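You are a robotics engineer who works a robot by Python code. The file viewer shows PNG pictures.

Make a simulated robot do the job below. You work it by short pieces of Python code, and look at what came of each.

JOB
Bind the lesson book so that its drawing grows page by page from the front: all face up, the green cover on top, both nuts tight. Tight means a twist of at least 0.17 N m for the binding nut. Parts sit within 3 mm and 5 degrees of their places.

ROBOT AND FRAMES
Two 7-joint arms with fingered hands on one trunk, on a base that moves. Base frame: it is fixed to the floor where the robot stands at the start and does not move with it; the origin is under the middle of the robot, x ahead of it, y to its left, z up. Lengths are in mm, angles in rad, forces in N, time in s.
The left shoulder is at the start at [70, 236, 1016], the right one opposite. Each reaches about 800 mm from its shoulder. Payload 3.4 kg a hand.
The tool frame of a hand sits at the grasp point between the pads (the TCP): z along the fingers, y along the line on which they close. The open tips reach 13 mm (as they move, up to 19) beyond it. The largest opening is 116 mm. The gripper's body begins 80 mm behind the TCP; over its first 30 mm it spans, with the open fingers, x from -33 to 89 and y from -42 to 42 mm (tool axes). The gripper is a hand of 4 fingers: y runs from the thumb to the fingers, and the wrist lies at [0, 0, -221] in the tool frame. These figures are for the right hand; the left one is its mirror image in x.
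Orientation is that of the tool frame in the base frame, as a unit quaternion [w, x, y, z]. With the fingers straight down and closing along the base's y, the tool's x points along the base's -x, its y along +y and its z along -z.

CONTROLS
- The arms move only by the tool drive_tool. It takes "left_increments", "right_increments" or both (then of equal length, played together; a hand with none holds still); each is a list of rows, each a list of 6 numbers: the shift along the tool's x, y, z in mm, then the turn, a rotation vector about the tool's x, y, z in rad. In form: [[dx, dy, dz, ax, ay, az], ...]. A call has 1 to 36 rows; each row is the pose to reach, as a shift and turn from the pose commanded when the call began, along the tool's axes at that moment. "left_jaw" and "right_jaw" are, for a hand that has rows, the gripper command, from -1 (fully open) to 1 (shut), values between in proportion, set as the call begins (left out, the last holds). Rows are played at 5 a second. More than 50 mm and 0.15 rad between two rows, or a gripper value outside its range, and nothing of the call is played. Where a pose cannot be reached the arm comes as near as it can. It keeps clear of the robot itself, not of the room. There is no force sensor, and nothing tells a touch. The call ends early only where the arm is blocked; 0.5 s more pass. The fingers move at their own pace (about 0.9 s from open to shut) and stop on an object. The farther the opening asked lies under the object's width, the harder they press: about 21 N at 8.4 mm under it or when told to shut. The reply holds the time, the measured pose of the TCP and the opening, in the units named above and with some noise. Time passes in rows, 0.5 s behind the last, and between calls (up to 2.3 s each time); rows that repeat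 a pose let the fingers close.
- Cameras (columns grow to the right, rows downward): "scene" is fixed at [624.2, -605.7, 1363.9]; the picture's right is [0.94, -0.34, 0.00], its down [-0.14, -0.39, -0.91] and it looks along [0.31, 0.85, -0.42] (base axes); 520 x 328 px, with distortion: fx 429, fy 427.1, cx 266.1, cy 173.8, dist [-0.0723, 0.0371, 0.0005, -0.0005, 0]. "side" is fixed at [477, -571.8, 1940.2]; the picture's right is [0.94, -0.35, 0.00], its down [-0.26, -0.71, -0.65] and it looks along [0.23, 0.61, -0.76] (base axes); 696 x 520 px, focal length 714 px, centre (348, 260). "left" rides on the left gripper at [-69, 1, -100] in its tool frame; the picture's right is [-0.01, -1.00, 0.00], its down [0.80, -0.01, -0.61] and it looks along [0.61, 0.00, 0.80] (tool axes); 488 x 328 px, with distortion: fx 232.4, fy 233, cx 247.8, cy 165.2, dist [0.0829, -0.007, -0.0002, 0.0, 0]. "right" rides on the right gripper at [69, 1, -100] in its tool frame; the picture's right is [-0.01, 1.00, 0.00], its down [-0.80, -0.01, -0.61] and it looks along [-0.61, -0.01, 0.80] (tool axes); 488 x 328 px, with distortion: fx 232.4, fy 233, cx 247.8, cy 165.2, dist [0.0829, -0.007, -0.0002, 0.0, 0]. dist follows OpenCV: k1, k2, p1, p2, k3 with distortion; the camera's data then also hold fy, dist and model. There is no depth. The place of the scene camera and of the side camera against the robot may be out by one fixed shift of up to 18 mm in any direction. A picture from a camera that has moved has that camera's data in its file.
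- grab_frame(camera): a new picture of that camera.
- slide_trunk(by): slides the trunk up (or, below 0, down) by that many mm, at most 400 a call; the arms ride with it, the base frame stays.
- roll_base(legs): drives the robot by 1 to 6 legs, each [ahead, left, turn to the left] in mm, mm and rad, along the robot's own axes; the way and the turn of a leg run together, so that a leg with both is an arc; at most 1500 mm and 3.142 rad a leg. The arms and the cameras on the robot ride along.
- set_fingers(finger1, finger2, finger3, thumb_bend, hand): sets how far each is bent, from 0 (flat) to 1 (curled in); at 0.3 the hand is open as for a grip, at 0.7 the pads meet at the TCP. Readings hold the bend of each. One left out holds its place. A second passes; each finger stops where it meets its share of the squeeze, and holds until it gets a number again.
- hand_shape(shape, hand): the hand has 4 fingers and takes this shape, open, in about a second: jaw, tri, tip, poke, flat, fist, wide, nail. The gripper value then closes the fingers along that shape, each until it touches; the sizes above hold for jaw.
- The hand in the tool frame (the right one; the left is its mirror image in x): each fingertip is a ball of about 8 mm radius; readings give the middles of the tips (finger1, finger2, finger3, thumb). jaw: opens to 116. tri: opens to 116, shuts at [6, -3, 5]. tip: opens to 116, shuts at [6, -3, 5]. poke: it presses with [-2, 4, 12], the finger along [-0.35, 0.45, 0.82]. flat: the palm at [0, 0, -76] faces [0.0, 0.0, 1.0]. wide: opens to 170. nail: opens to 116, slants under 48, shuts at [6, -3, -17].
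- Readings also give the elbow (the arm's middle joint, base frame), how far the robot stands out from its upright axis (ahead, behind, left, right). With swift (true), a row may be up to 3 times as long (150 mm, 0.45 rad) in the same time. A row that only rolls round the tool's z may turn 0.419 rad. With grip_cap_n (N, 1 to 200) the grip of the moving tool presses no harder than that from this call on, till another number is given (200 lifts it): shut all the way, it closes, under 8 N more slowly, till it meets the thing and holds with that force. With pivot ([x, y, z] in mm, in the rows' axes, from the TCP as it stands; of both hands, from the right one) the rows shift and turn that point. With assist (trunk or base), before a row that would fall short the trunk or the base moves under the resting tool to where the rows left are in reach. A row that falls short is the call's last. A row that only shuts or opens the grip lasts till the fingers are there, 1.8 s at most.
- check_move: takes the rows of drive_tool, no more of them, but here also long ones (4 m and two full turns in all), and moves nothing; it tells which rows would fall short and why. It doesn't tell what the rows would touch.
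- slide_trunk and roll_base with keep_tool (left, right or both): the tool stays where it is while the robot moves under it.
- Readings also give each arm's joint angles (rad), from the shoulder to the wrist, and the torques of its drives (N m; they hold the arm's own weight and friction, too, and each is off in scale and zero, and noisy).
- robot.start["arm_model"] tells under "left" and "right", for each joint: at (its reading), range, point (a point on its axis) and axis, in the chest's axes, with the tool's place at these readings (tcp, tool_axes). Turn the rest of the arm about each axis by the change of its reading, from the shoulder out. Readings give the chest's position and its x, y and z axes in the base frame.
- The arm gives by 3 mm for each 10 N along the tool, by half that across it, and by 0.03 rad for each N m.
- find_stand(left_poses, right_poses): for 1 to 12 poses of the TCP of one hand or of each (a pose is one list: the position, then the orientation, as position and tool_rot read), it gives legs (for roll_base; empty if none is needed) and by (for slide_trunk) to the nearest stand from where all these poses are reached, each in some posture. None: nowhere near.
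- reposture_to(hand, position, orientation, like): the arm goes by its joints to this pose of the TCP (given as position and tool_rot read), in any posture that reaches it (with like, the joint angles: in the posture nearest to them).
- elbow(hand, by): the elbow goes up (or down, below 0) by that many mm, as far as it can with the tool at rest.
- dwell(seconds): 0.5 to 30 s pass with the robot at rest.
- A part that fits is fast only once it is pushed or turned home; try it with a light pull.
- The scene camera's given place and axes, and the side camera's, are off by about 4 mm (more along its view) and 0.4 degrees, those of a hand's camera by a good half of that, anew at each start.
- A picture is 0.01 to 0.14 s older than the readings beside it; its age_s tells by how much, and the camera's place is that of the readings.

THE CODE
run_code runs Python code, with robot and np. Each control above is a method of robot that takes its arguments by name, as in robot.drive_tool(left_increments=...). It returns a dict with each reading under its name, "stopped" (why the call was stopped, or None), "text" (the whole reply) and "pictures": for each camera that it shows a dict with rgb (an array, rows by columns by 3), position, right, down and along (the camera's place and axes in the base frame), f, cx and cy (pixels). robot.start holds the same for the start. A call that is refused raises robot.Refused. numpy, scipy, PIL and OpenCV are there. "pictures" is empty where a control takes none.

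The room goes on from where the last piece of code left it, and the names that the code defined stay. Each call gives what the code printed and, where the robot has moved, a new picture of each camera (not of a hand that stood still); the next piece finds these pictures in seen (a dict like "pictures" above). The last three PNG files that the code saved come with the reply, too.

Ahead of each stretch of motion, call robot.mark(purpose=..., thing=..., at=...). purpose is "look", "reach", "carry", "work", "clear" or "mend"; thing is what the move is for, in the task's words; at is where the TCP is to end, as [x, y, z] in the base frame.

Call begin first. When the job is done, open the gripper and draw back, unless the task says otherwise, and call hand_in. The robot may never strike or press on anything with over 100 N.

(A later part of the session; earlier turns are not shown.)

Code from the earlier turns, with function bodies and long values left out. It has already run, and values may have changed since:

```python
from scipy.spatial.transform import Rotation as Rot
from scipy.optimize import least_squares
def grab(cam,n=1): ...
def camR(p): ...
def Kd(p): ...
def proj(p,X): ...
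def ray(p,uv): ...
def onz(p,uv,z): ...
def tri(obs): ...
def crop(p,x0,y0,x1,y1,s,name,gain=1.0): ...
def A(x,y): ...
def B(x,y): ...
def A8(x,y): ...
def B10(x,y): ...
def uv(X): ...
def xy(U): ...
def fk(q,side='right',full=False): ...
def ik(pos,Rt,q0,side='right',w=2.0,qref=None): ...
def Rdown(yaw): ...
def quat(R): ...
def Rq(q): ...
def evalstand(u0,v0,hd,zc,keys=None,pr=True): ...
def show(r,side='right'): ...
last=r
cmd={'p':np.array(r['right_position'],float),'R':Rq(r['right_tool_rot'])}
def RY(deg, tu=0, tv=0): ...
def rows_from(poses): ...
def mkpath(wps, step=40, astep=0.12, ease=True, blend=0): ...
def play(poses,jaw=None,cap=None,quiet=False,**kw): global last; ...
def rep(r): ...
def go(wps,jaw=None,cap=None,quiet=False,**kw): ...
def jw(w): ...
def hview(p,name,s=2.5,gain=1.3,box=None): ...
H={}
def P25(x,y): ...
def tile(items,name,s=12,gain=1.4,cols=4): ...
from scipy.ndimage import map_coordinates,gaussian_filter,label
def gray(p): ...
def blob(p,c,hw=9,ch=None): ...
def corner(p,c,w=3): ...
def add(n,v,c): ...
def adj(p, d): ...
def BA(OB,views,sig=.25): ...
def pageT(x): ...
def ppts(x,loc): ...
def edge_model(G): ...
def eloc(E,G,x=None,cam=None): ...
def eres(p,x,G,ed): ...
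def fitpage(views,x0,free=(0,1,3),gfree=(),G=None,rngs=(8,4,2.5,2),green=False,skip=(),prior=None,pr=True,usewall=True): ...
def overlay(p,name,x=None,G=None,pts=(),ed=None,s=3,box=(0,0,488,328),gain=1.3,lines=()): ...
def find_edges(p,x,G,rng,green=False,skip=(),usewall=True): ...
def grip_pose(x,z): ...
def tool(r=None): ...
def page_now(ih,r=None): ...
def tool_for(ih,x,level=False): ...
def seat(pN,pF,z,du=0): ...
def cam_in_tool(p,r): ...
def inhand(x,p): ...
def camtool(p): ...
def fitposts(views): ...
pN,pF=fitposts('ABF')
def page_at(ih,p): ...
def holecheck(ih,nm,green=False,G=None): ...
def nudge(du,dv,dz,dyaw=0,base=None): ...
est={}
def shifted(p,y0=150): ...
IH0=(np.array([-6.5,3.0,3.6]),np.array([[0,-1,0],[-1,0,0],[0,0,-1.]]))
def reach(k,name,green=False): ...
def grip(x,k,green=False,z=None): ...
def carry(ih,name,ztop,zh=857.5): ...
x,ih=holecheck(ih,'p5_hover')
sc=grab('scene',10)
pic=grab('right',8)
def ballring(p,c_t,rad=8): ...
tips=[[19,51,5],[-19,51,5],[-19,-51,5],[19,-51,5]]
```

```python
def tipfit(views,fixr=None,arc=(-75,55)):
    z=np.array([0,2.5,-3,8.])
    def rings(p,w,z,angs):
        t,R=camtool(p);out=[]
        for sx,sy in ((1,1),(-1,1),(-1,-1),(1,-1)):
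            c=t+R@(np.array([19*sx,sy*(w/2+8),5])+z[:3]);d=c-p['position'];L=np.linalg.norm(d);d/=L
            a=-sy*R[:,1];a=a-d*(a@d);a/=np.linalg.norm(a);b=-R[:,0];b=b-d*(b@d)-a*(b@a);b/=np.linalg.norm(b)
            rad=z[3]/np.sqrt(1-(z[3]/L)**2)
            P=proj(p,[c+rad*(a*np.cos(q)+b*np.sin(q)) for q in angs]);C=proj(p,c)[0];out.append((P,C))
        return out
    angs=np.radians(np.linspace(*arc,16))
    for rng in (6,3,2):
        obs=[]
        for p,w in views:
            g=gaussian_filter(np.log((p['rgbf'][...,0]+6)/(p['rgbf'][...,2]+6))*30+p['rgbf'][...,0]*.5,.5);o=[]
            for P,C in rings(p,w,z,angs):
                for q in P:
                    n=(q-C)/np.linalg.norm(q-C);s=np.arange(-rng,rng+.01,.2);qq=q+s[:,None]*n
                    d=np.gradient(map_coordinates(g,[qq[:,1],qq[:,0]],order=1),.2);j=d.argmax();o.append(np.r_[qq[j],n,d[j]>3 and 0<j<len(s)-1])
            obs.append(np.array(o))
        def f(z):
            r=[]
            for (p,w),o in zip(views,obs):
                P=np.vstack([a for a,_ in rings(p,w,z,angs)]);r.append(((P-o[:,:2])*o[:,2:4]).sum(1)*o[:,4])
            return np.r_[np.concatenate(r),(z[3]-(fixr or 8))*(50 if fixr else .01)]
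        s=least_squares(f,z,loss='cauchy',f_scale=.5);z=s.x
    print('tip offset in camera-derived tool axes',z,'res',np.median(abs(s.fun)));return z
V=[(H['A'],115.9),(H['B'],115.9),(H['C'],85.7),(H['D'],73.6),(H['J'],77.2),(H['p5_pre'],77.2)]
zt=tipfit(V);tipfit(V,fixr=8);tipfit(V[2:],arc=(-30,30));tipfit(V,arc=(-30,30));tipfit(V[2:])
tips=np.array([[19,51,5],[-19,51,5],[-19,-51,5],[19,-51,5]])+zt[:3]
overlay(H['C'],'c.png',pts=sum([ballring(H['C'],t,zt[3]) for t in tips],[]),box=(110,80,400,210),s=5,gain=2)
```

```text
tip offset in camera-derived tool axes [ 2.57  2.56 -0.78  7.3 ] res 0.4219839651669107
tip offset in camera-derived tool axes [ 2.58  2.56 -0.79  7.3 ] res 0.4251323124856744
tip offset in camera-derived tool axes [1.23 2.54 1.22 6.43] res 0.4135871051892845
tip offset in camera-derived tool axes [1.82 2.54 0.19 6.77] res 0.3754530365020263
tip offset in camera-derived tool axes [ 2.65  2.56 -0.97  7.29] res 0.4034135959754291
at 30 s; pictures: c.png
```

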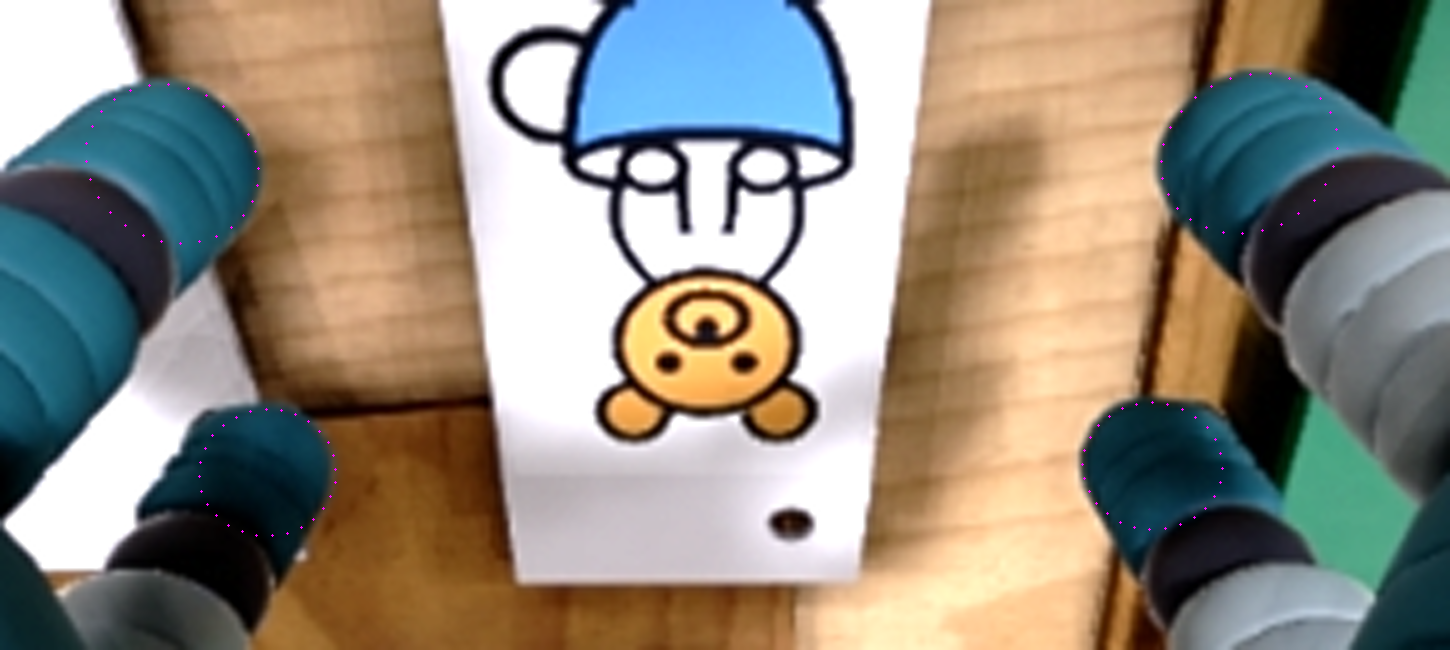

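```python
IH0=(np.array([-6.5,3.0,1.8]),IH0[1])
est['p5']=np.array([851,841.5,817,3.6,0,0])
def reach(k,name,green=False,purpose='reach',zup=885):
    g=tool_for(IH0,est[k]);p=uv(cmd['p'])
    robot.mark(purpose=purpose,thing=name,at=[float(a) for a in xy(g[0])])
    poses=mkpath([((p[0],p[1],zup),cmd['R']),((g[0][0],g[0][1],872),g[1]),(g[0]+[0,0,4],g[1])],step=36,blend=20)
    poses.append((xy(g[0]),g[1]))
    r=play(poses,jaw=jw(78))
    pic=grab('right',8);H[k+'_pre']=pic
    x,G,ed=fitpage([pic],est[k],free=(0,1,2,3),rngs=(8,5,3,2),green=green);print('in hand axes',inhand(x,pic)[0])
    overlay(pic,'a.png',x,s=2);return x,pic
x,pic=reach('p5','the page with cup and saucer',purpose='mend',zup=880)
```

```text
t 33.0 stop None ["right joints allow a turn about the tool's z of: [4.363, -1.396]"] | uvz [856.06 835.26 818.9 ] err [1.66 0.06 0.1 ] rerr [ 0.05  0.1  -0.26] w 77.1 elbow [ 877.  542. 1131.]
    q [1.319, 1.063, -1.628, 1.23, 1.548, -1.265, -1.449] tau [9.75, 3.41, 4.68, -0.31, 0.18, 0.28, 0.23] chest z 1172.0
page [850.9  840.75 817.66   3.54   0.     0.  ] {} med res 0.11
    {np.str_('F'): (8, -0.24), np.str_('L'): (48, 0.06), np.str_('R'): (48, 0.07), np.str_('hF'): (24, -0.14), np.str_('hN'): (24, 0.05)}
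in hand axes [-4.52  4.49  0.49]
at 33 s; pictures: scene, right, side, a.png
```

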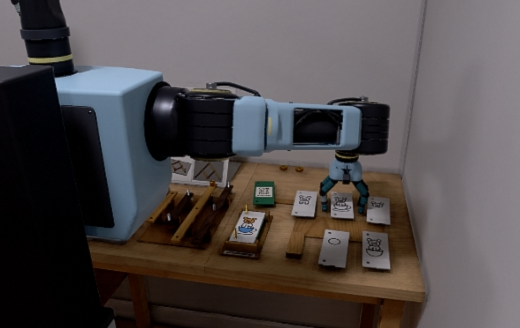

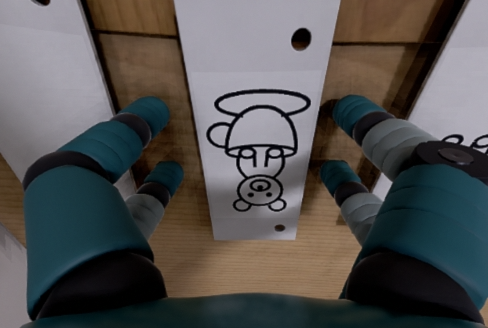

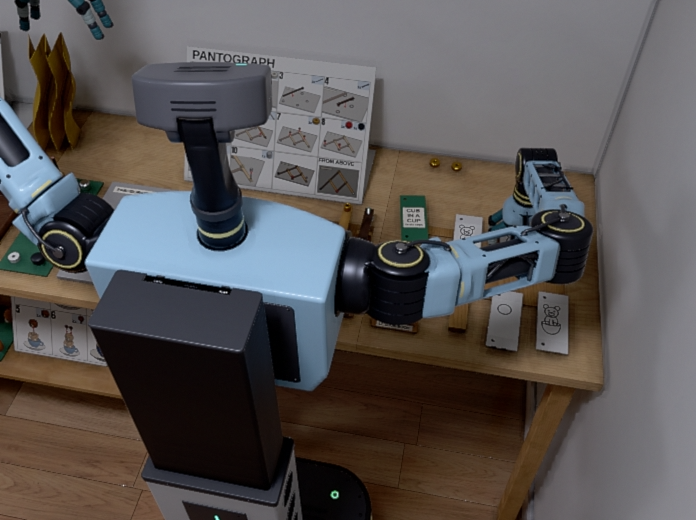

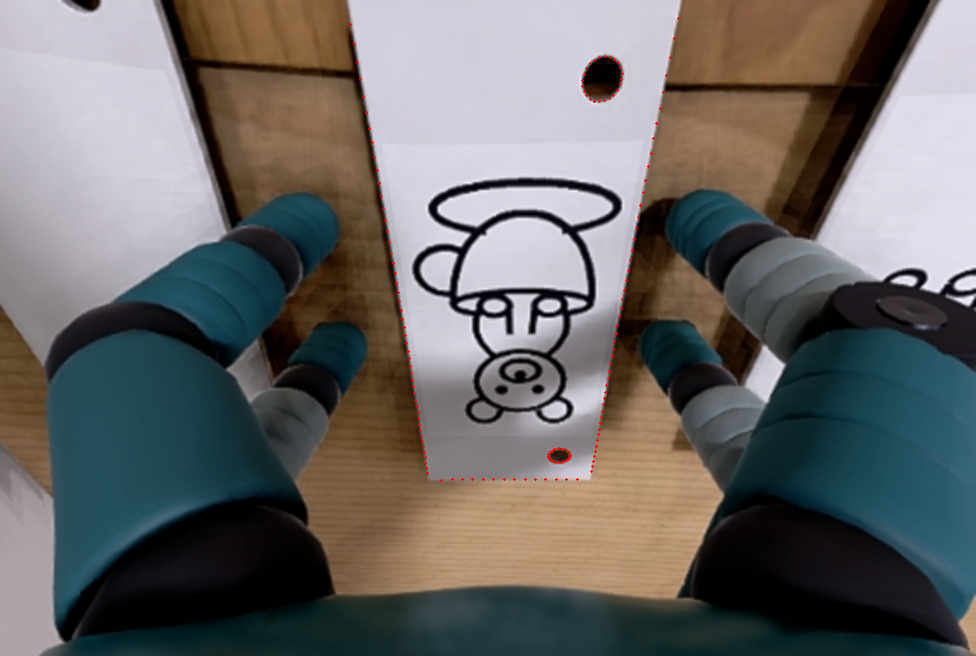

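```python
def close(x,k,d=(0,0,0),dyaw=0,green=False):
    r=play([nudge(*d,dyaw)]*4,jaw=1,cap=9)
    pic=grab('right',8);H[k+'_held']=pic
    x,G,ed=fitpage([pic],x,free=(0,1,2,3,4,5),rngs=(8,5,3,2),green=green);ih=inhand(x,pic);print('in hand',ih[0],r['right_fingertips'])
    overlay(pic,'a.png',x,s=2);return ih,x
ih,x=close(x,'p5',(-1,-.5,1.0))
```

```text
t 34.4 stop None ["right joints allow a turn about the tool's z of: [4.363, -1.571]"] | uvz [854.18 835.62 818.6 ] err [ 0.78  0.92 -1.2 ] rerr [ 0.15  0.05 -0.26] w 53.3 elbow [ 880.  543. 1131.]
    q [1.319, 1.066, -1.628, 1.239, 1.546, -1.265, -1.445] tau [10.19, 2.91, 4.8, -0.27, 0.2, 0.16, 0.15] chest z 1172.0
page [852.37 841.9  817.9    3.86   0.04  -0.02] {} med res 0.09
    {np.str_('F'): (9, -0.01), np.str_('L'): (38, 0.06), np.str_('R'): (34, 0.04), np.str_('hF'): (24, -0.12), np.str_('hN'): (24, -0.0)}
in hand [-5.14  3.02  0.78] [[19.2, 35.6, 3.8], [-19.0, 35.0, 4.1], [-19.7, -33.2, 3.9], [18.9, -34.0, 3.7]]
at 34 s; pictures: scene, right, side, a.png
```

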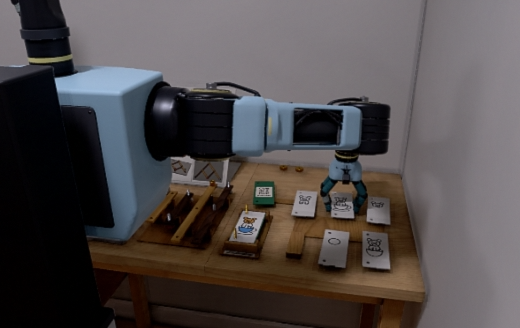

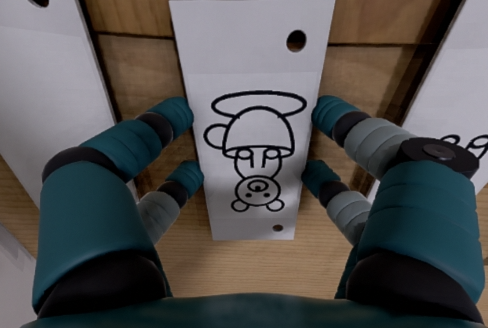

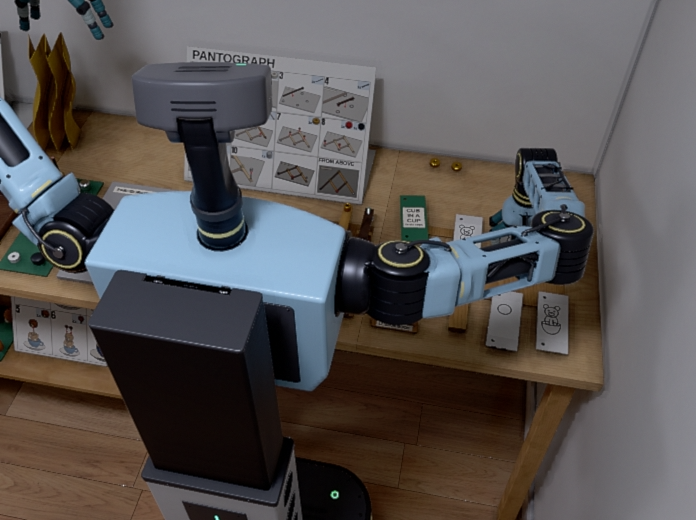

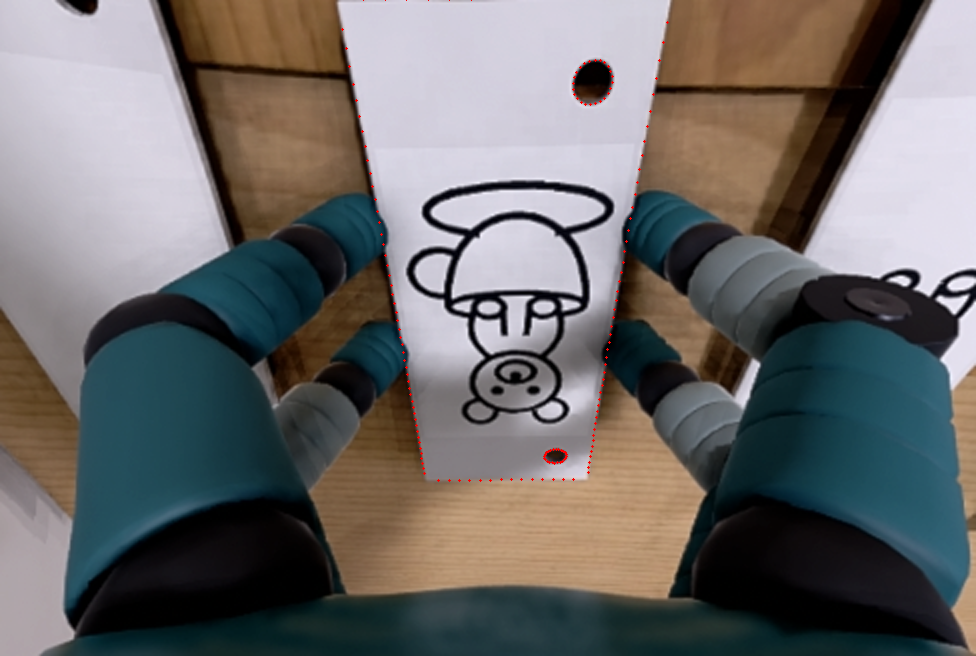

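```python
def carry(ih,name,ztop,zh=857.,lift=True):
    g=tool_for(ih,seat(pN,pF,zh));p=uv(cmd['p'])
    robot.mark(purpose='carry',thing=name,at=[float(a) for a in xy(tool_for(ih,seat(pN,pF,ztop))[0])])
    pre=[nudge(0,0,d) for d in (4,12)] if lift else []
    sv=dict(cmd)
    if pre: cmd['p']=pre[-1][0]
    poses=mkpath([((p[0],p[1],868),cmd['R']),(g[0]+[0,0,11],g[1])],step=34,blend=18);cmd.update(sv)
    poses+=[(xy(g[0]+[0,0,d]),g[1]) for d in (6,2.5,0)]
    return play(pre+poses)
robot.mark(purpose='carry',thing='the page with cup and saucer onto the posts',at=[float(a) for a in xy(tool_for(ih,seat(pN,pF,830))[0])])
r=play([nudge(0,0,d) for d in (4,12,20)])
pic=grab('right',6);x,_,_=fitpage([pic],page_at(ih,pic),free=(0,1,2,3,4,5),rngs=(5,3,2));ih=inhand(x,pic);print(ih[0],r['right_fingertips'])
assert abs(x[4])<2 and abs(x[5])<2 and -1<ih[0][2]<3.5 and last['right_width']>50
r=carry(ih,'the page with cup and saucer onto the posts',830,lift=False)
x,ih=holecheck(ih,'p5_hover')
```

```text
t 35.8 stop None ["right joints allow a turn about the tool's z of: [4.363, -1.571]"] | uvz [854.81 834.24 837.7 ] err [ 1.41 -0.46 -2.1 ] rerr [ 0.15  0.05 -0.26] w 53.1 elbow [ 884.  536. 1143.]
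    q [1.368, 1.091, -1.642, 1.278, 1.553, -1.299, -1.433] tau [10.48, 3.58, 5.3, -0.32, 0.32, 0.11, 0.18] chest z 1173.9
page [850.49 839.83 838.04   3.73  -0.09  -0.56] {} med res 0.11
    {np.str_('F'): (6, -0.22), np.str_('L'): (26, 0.14), np.str_('R'): (35, 0.04), np.str_('hF'): (15, 0.03), np.str_('hN'): (24, 0.05)}
[-5.12  3.02  0.69] [[19.2, 35.6, 3.8], [-19.0, 35.0, 4.1], [-19.7, -33.2, 3.9], [18.9, -34.0, 3.7]]
t 38.7 stop None ["right joints allow a turn about the tool's z of: [3.491, -2.618]"] | uvz [638.06 664.61 858.3 ] err [0.25 1.95 0.61] rerr [ 0.17  0.3  -0.13] w 53.1 elbow [ 897.  515. 1144.]
    q [1.37, 1.196, -1.705, 2.306, 1.295, -1.381, -0.429] tau [6.25, 1.64, 3.81, 1.26, 0.11, 0.35, 0.23] chest z 1173.0
page [635.76 669.86 855.97   0.66  -0.42  -0.56] inhand [-5.3   3.    0.83] 
 hole-post by cam pose [[0.89, 2.14, 3.35], [1.13, 2.14, 2.51]] 
 by tcp [[0.05, 2.2, 4.83], [0.5, 2.2, 4.19]]
 px per mm u [-45.72   0.76] v [-6.25 52.57]
 px per mm u [-41.25  -0.07] v [-2.91 26.63]
at 39 s; pictures: scene, right, side, b.png
```

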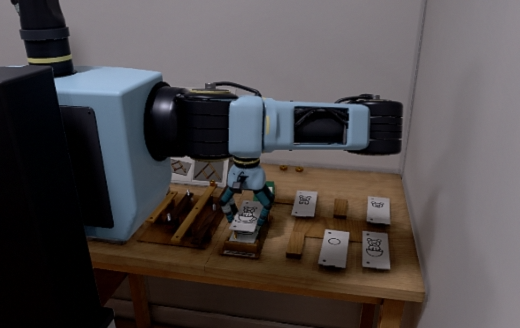

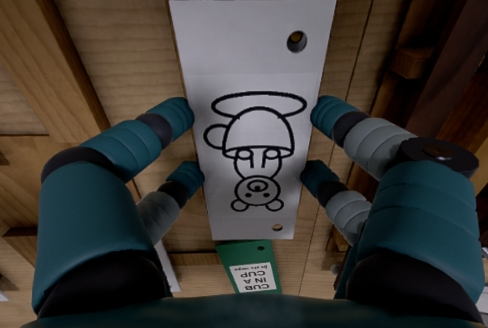

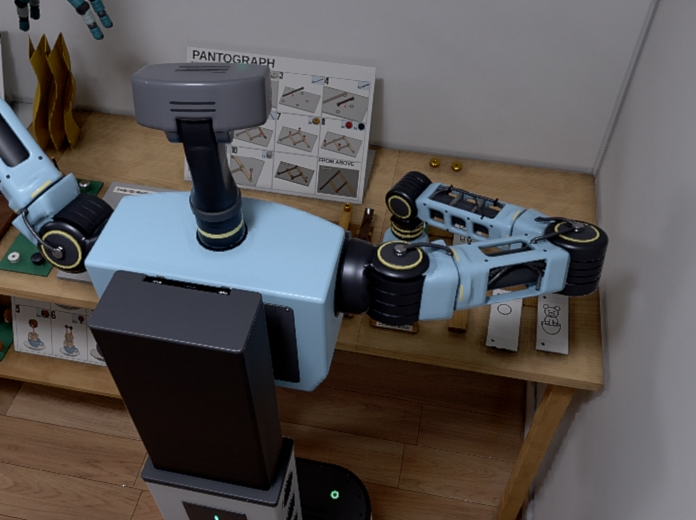

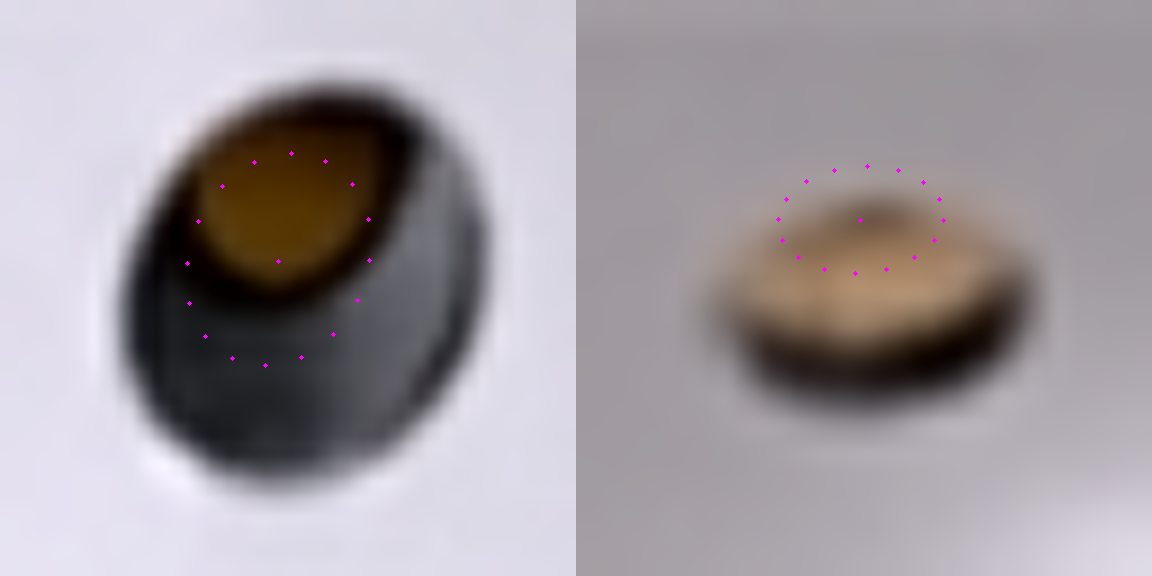

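```python
r=play([nudge(0,-.9,-.7),nudge(0,-.9,-3),nudge(0,-.9,-6.5)])
x,ih=holecheck(ih,'p5_in')
```

```text
t 39.9 stop None ["right joints allow a turn about the tool's z of: [3.491, -2.618]"] | uvz [639.05 662.28 851.  ] err [ 1.24  0.52 -0.19] rerr [ 0.17  0.3  -0.13] w 53.1 elbow [ 899.  512. 1142.]
    q [1.356, 1.194, -1.716, 2.304, 1.274, -1.367, -0.426] tau [6.77, 2.25, 3.65, 2.02, 0.12, 0.34, 0.23] chest z 1173.0
page [635.98 668.77 850.48   0.58  -0.42  -0.37] inhand [-5.32  2.99  0.74] 
 hole-post by cam pose [[1.04, 1.08, -2.08], [1.43, 1.08, -2.92]] 
 by tcp [[1.05, -0.11, -2.33], [1.5, -0.11, -3.01]]
 px per mm u [-47.96   0.91] v [-6.78 54.63]
 px per mm u [-42.44  -0.01] v [-3.01 26.71]
at 40 s; pictures: scene, right, side, b.png
```

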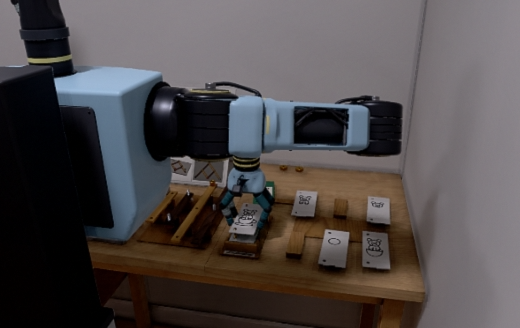

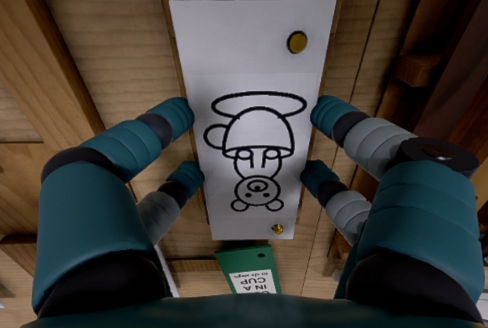

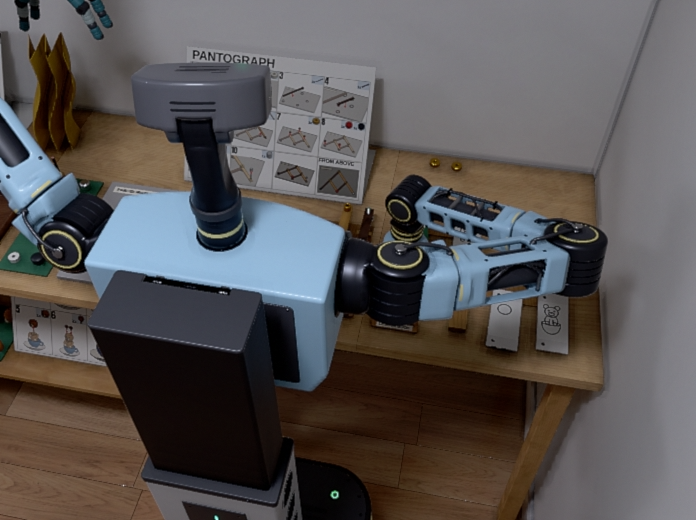

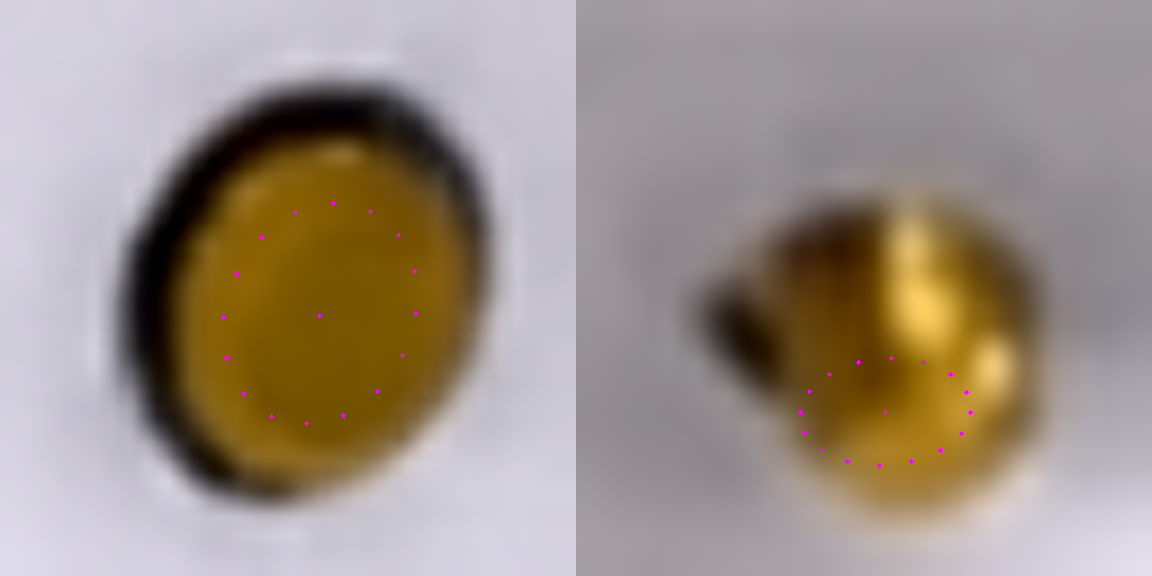

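```python
STACK=[827.6]
def setdown(ih,name,k,du=0,dv=0,green=False):
    zt=STACK[-1]+8.0;dz=tool_for(ih,seat(pN,pF,zt))[0][2]-uv(cmd['p'])[2]
    r=play([nudge(du,dv,dz*a) for a in (.35,.75,1)])
    pic=grab('right',4);x,_,_=fitpage([pic],page_at(ih,pic),free=(0,1,2,3,4,5),rngs=(4,2.5,2),green=green,skip=('hN','hF'),pr=False);print('before release',x,inhand(x,pic)[0])
    robot.mark(purpose='clear',thing=name,at=[float(a) for a in nudge(0,0,-3)[0]])
    r=play([nudge(0,0,-1.5),nudge(0,0,-3)],jaw=jw(78))
    pic=grab('right',8);H[k+'_set']=pic
    x,_,ed=fitpage([pic],seat(pN,pF,STACK[-1]+2),free=(0,1,2,3,4,5),rngs=(5,3,2),skip=('hN','hF'),green=green)
    overlay(pic,'c.png',x,s=2);return x
xs=setdown(ih,'the page with cup and saucer','p5',du=-.4)
assert abs(xs[4])<1.5 and abs(xs[5])<1.5 and abs(xs[2]-829.8)<2
STACK.append(829.7)
IH0=(np.array([-7,3.0,1.6]),IH0[1])
x,pic=reach('p4','the page with the bowl')
```

```text
t 41.0 stop None ["right joints allow a turn about the tool's z of: [3.491, -2.618]"] | uvz [640.28 663.52 836.4 ] err [2.87 1.76 0.06] rerr [ 0.17  0.3  -0.13] w 53.1 elbow [ 897.  515. 1137.]
    q [1.325, 1.18, -1.731, 2.281, 1.237, -1.337, -0.424] tau [6.33, 1.75, 3.96, 1.6, 0.2, 0.28, 0.2] chest z 1173.0
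before release [636.32 668.15 835.53   0.62  -0.38   0.17] [-5.43  2.9   0.73]
t 42.0 stop None ["right joints allow a turn about the tool's z of: [3.491, -2.618]"] | uvz [638.71 663.01 834.6 ] err [1.3  1.25 1.26] rerr [ 0.17  0.3  -0.13] w 76.8 elbow [ 896.  517. 1136.]
    q [1.319, 1.178, -1.735, 2.278, 1.23, -1.332, -0.424] tau [6.95, 2.17, 3.91, 1.96, 0.29, 0.22, 0.26] chest z 1173.0
page [636.74 667.85 830.06   0.71   0.24  -0.11] {} med res 0.09
    {np.str_('F'): (13, 0.02), np.str_('L'): (48, 0.0), np.str_('R'): (48, -0.0)}
t 45.3 stop None ["right joints allow a turn about the tool's z of: [4.363, -1.396]"] | uvz [940.76 639.14 820.2 ] err [2.32 1.09 1.4 ] rerr [0.17 0.3  0.21] w 76.4 elbow [ 928.  359. 1173.]
    q [1.325, 1.784, -1.765, 1.827, 1.513, -1.133, -1.522] tau [2.34, 3.29, 4.4, -0.03, 0.13, 0.33, 0.17] chest z 1169.1
page [934.29 646.45 817.     0.06   0.     0.  ] {} med res 0.12
    {np.str_('F'): (14, -0.11), np.str_('L'): (48, -0.0), np.str_('N'): (14, 0.11), np.str_('R'): (48, 0.0), np.str_('hF'): (24, -0.21), np.str_('hN'): (24, 0.11)}
in hand axes [-7.45  5.    1.6 ]
at 45 s; pictures: scene, right, side, c.png, a.png
```

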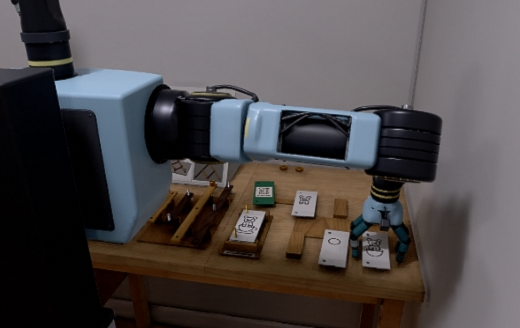

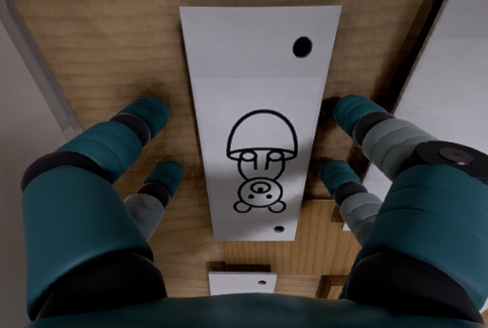

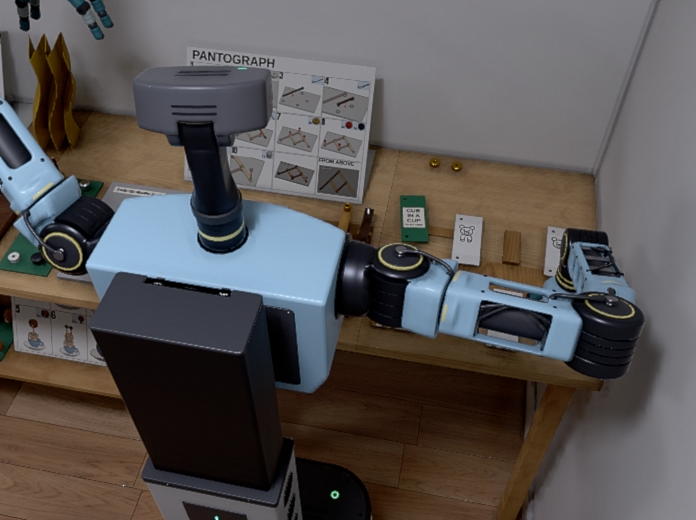

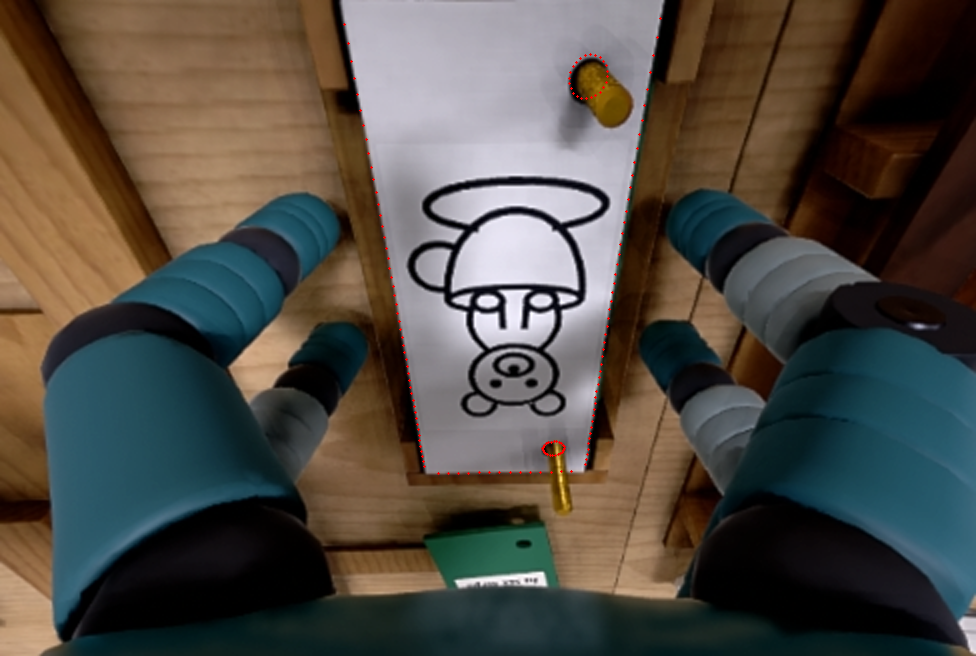

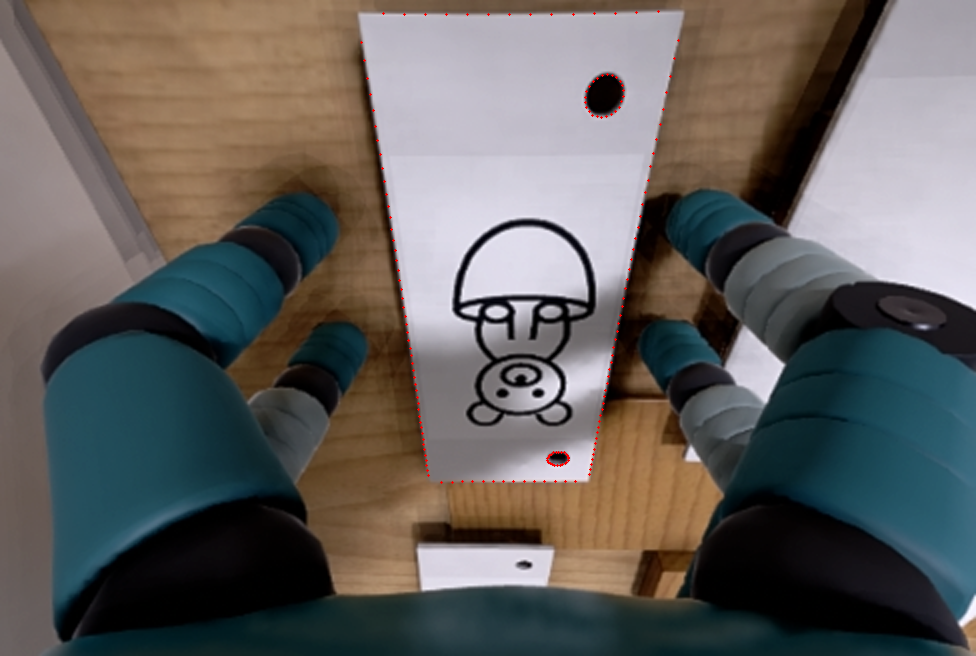

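```python
ih,x=close(x,'p4',(-1.3,0,0))
tile([(H[v],proj(H[v],xy(q))[0],14) for v in ('J','p5_set') for q in (pN,pF)],'b.png',s=11,gain=1.6)
print([proj(H[v],xy([pN,pF])) for v in ('J','p5_set')])
```

```text
t 46.8 stop None ["right joints allow a turn about the tool's z of: [4.363, -1.396]"] | uvz [938.27 638.77 820.2 ] err [1.14 0.72 1.4 ] rerr [0.07 0.36 0.21] w 53.1 elbow [ 928.  359. 1173.]
    q [1.323, 1.784, -1.763, 1.836, 1.51, -1.134, -1.513] tau [2.82, 3.47, 4.81, 0.06, 0.18, 0.24, 0.22] chest z 1169.1
page [935.57 645.56 818.25  -0.56   0.1   -0.04] {} med res 0.08
    {np.str_('F'): (14, 0.04), np.str_('L'): (37, 0.0), np.str_('R'): (36, -0.01), np.str_('hF'): (24, -0.14), np.str_('hN'): (24, -0.02)}
in hand [-6.47  3.05  1.68] [[18.8, 36.8, 5.6], [-19.1, 35.0, 5.0], [-19.4, -33.5, 3.4], [18.3, -34.0, 3.8]]
tile origin 298 44 scale 11.0
tile origin 267 241 scale 11.0
tile origin 297 38 scale 11.0
tile origin 270 240 scale 11.0
[array([[311.97,  58.38],
       [280.62, 255.19]]), array([[311.24,  51.66],
       [283.52, 253.87]])]
at 47 s; pictures: scene, right, side, a.png, b.png
```

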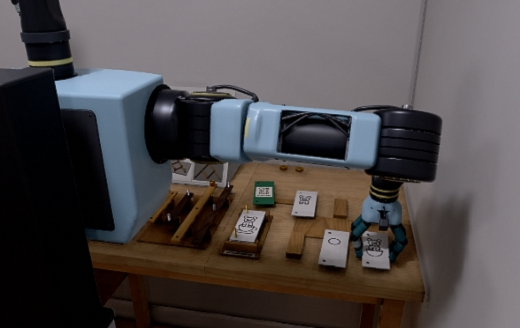

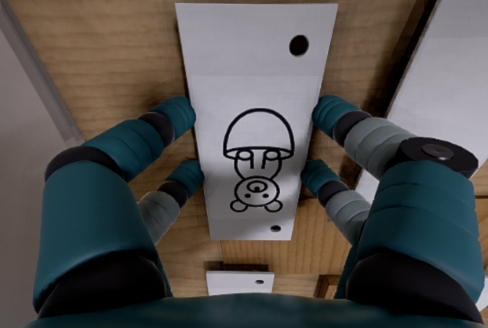

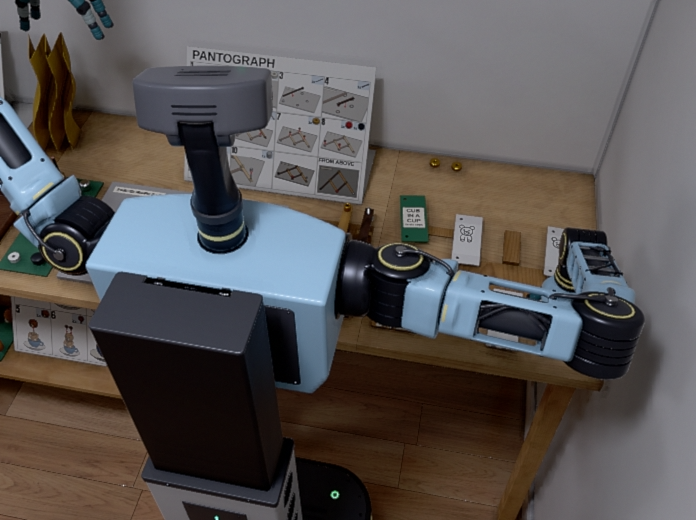

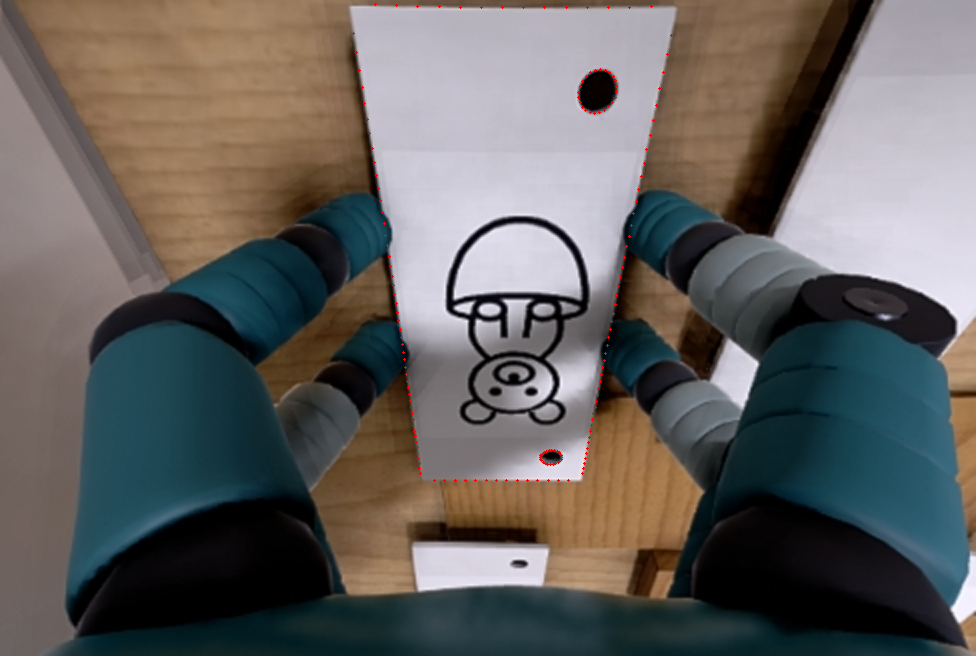

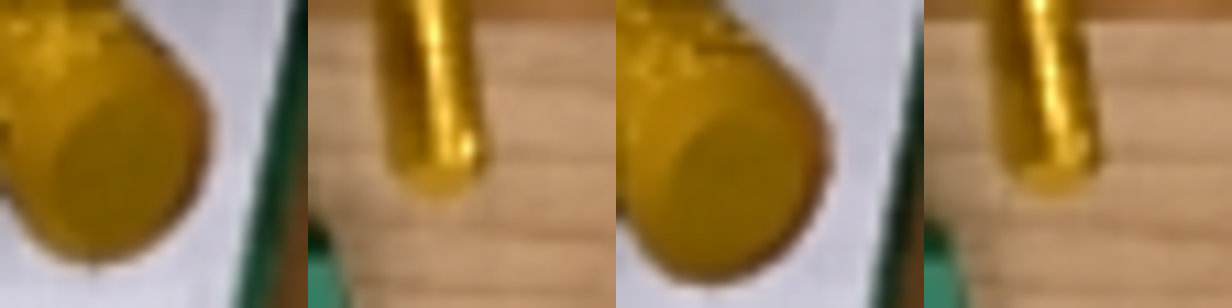

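```python
add('postN_top','J',(308.4,59.0));add('postF_top','J',(278.1,256.7));add('postN_top','p5_set',(307.5,54.8));add('postF_top','p5_set',(281.0,255.7))
pN,pF=fitposts(['J','p5_set'])
BIAS=np.array([1.4,1.3,0.])
def carry(ih,name,zh=857.):
    g=tool_for(ih,seat(pN,pF,zh));g=(g[0]-BIAS,g[1]);p=uv(cmd['p'])
    robot.mark(purpose='carry',thing=name,at=[float(a) for a in xy(tool_for(ih,seat(pN,pF,STACK[-1]+5))[0])])
    pre=[nudge(0,0,d) for d in (4,13)];sv=dict(cmd);cmd['p']=pre[-1][0]
    poses=mkpath([((p[0],p[1],868),cmd['R']),(g[0]+[0,0,11],g[1])],step=34,blend=18);cmd.update(sv)
    poses+=[(xy(g[0]+[0,0,d]),g[1]) for d in (6,2.5,0)]
    return play(pre+poses)
r=carry(ih,'the page with the bowl onto the posts')
x,ih=holecheck(ih,'p4_hover')
```

```text
['J', 'p5_set'] [619.21 667.84 853.79   0.6 ] 0.5964185322006035 [619.81 610.85 853.79] [618.61 724.84 853.79]
t 50.6 stop None ["right joints allow a turn about the tool's z of: [3.491, -2.443]"] | uvz [638.29 658.97 859.5 ] err [ 0.25 -1.36  0.82] rerr [ 0.    0.   -0.42] w 52.6 elbow [ 901.  512. 1147.]
    q [1.414, 1.201, -1.749, 2.325, 1.302, -1.375, -0.431] tau [6.44, 2.39, 4.23, 1.89, 0.22, 0.22, 0.25] chest z 1171.2
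page [634.33 665.37 857.26   0.32  -0.19  -0.56] inhand [-6.64  3.24  1.6 ] 
 hole-post by cam pose [[-2.17, -2.57, 3.49], [-1.6, -2.57, 3.11]] 
 by tcp [[-1.71, -2.36, 4.11], [-0.9, -2.36, 3.8]]
 px per mm u [-44.71   0.03] v [-7.   50.89]
 px per mm u [-40.77  -0.54] v [-3.27 26.35]
at 51 s; pictures: scene, right, side, b.png
```

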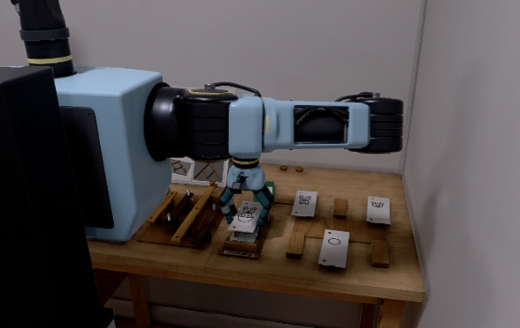

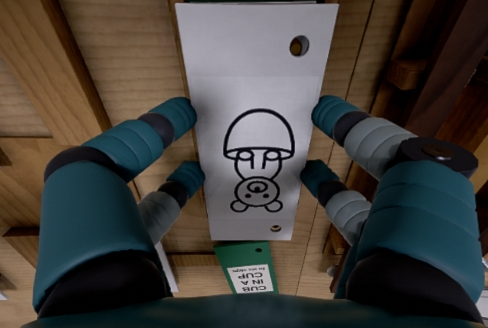

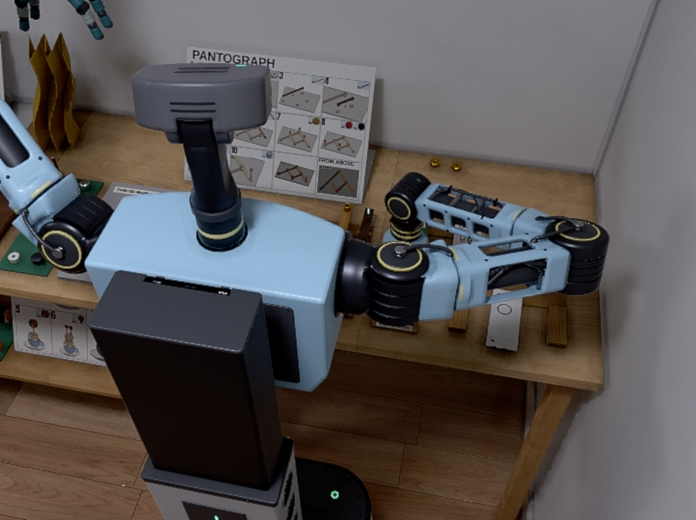

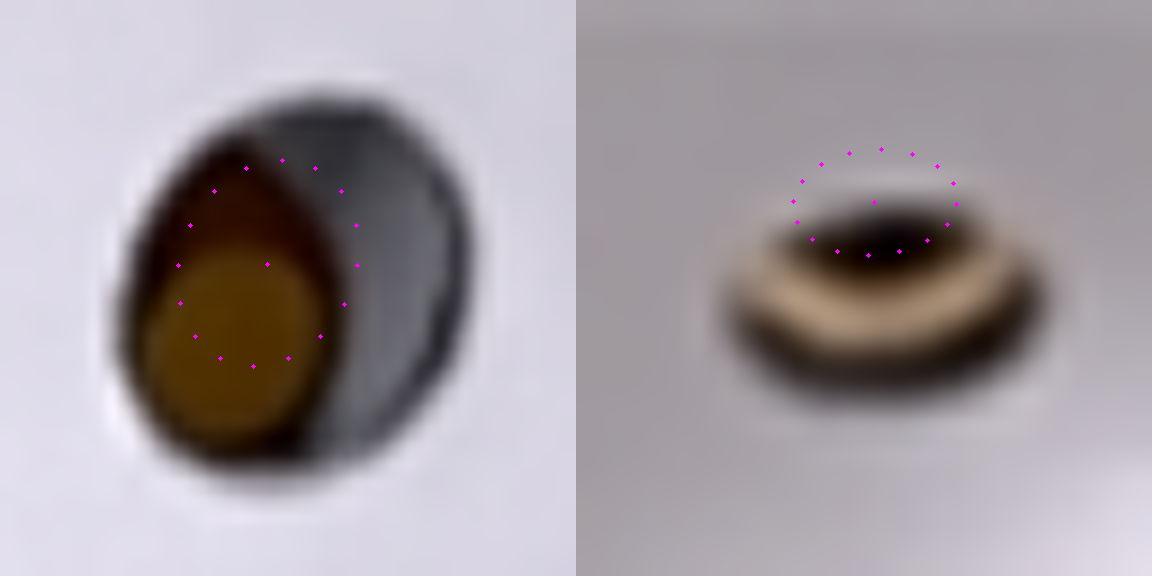

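```python
r=play([nudge(0,.6,-.7,.1),nudge(0,.6,-3,.1),nudge(0,.6,-6.5,.1)])
x,ih=holecheck(ih,'p4_in')
```

```text
t 51.5 stop None ["right joints allow a turn about the tool's z of: [3.491, -2.443]"] | uvz [639.51 660.8  853.3 ] err [ 1.47 -0.14  1.12] rerr [-0.05 -0.1   0.15] w 52.6 elbow [ 897.  513. 1148.]
    q [1.4, 1.19, -1.754, 2.307, 1.288, -1.363, -0.442] tau [6.58, 1.4, 4.05, 1.34, 0.17, 0.32, 0.2] chest z 1171.2
page [635.57 667.85 849.96   0.73  -0.41  -0.34] inhand [-6.87  3.22  1.59] 
 hole-post by cam pose [[-0.52, -0.2, -3.52], [-0.77, -0.21, -4.35]] 
 by tcp [[0.14, -0.54, -1.94], [-0.42, -0.55, -2.52]]
 px per mm u [-47.37  -0.31] v [-8.08 53.26]
 px per mm u [-42.3   -0.74] v [-3.77 26.53]
at 52 s; pictures: scene, right, side, b.png
```

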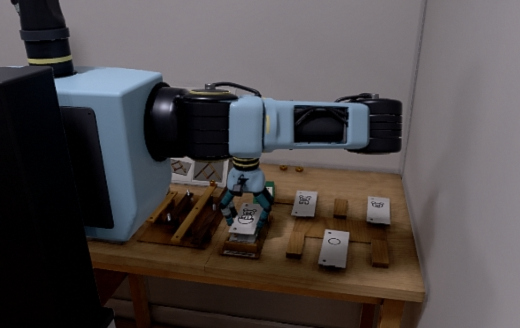

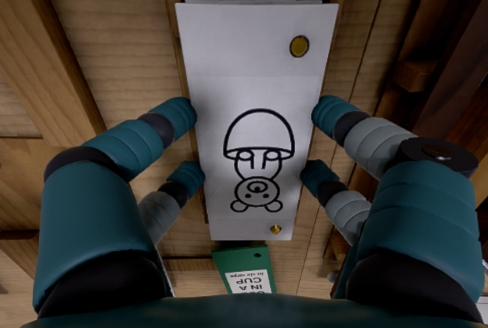

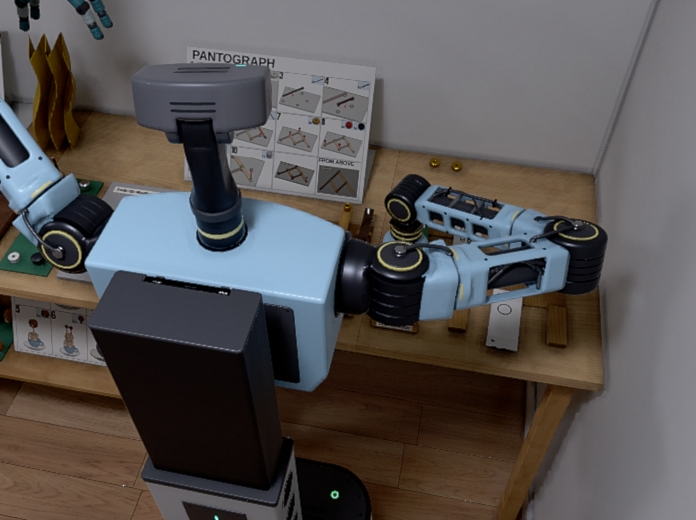

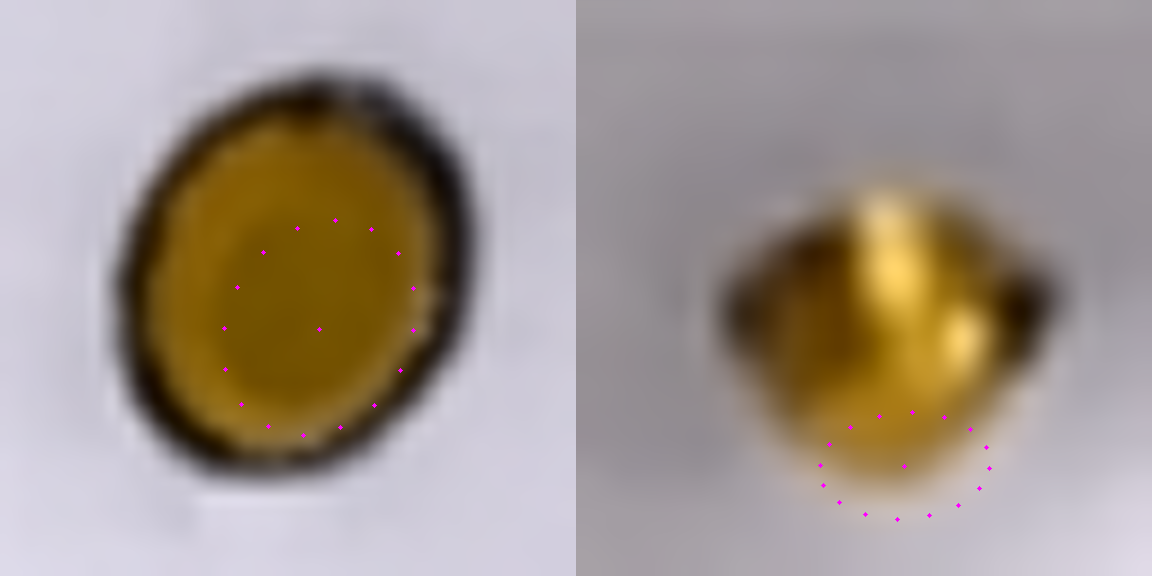

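```python
xs=setdown(ih,'the page with the bowl','p4')
assert abs(xs[4])<1.5 and abs(xs[5])<1.5 and abs(xs[2]-831.8)<2
STACK.append(831.7)
est['p3']=np.array([752.5,829.8,817.2,1.8,0,0])
x,pic=reach('p3','the page with the body')
```

```text
t 52.6 stop None ["right joints allow a turn about the tool's z of: [3.491, -2.618]"] | uvz [638.99 661.06 842.1 ] err [0.95 0.12 2.81] rerr [-0.05 -0.1   0.15] w 52.6 elbow [ 898.  519. 1140.]
    q [1.375, 1.18, -1.768, 2.292, 1.258, -1.34, -0.44] tau [6.11, 1.6, 3.58, 1.14, 0.18, 0.29, 0.25] chest z 1171.2
before release [635.57 669.71 839.77   0.87  -0.33  -0.42] [-6.9   3.25  1.6 ]
t 53.6 stop None ["right joints allow a turn about the tool's z of: [3.491, -2.618]"] | uvz [639.78 659.79 837.1 ] err [ 1.74 -1.15  0.81] rerr [-0.05 -0.1   0.05] w 77.4 elbow [ 899.  515. 1139.]
    q [1.367, 1.18, -1.773, 2.29, 1.248, -1.332, -0.436] tau [6.53, 2.16, 4.14, 1.82, 0.24, 0.29, 0.24] chest z 1171.2
page [635.45 667.3  832.64   0.84   0.03   0.27] {} med res 0.13
    {np.str_('F'): (12, 0.14), np.str_('L'): (48, -0.05), np.str_('N'): (13, 0.1), np.str_('R'): (48, -0.07)}
t 56.3 stop None ["right joints allow a turn about the tool's z of: [4.014, -1.92]"] | uvz [754.73 822.3  819.5 ] err [-0.99 -0.6   0.7 ] rerr [-0.1   0.05  0.04] w 77.8 elbow [ 875.  553. 1132.]
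    q [1.342, 1.019, -1.662, 1.501, 1.468, -1.278, -1.093] tau [9.94, 3.14, 4.75, 1.13, 0.17, 0.26, 0.2] chest z 1173.0
page [753.33 829.39 815.96   1.7    0.     0.  ] {} med res 0.11
    {np.str_('F'): (11, -0.1), np.str_('L'): (46, 0.06), np.str_('R'): (48, 0.04), np.str_('hF'): (24, -0.13), np.str_('hN'): (24, -0.01)}
in hand axes [-6.43  2.8   2.19]
at 56 s; pictures: scene, right, side, c.png, a.png
```

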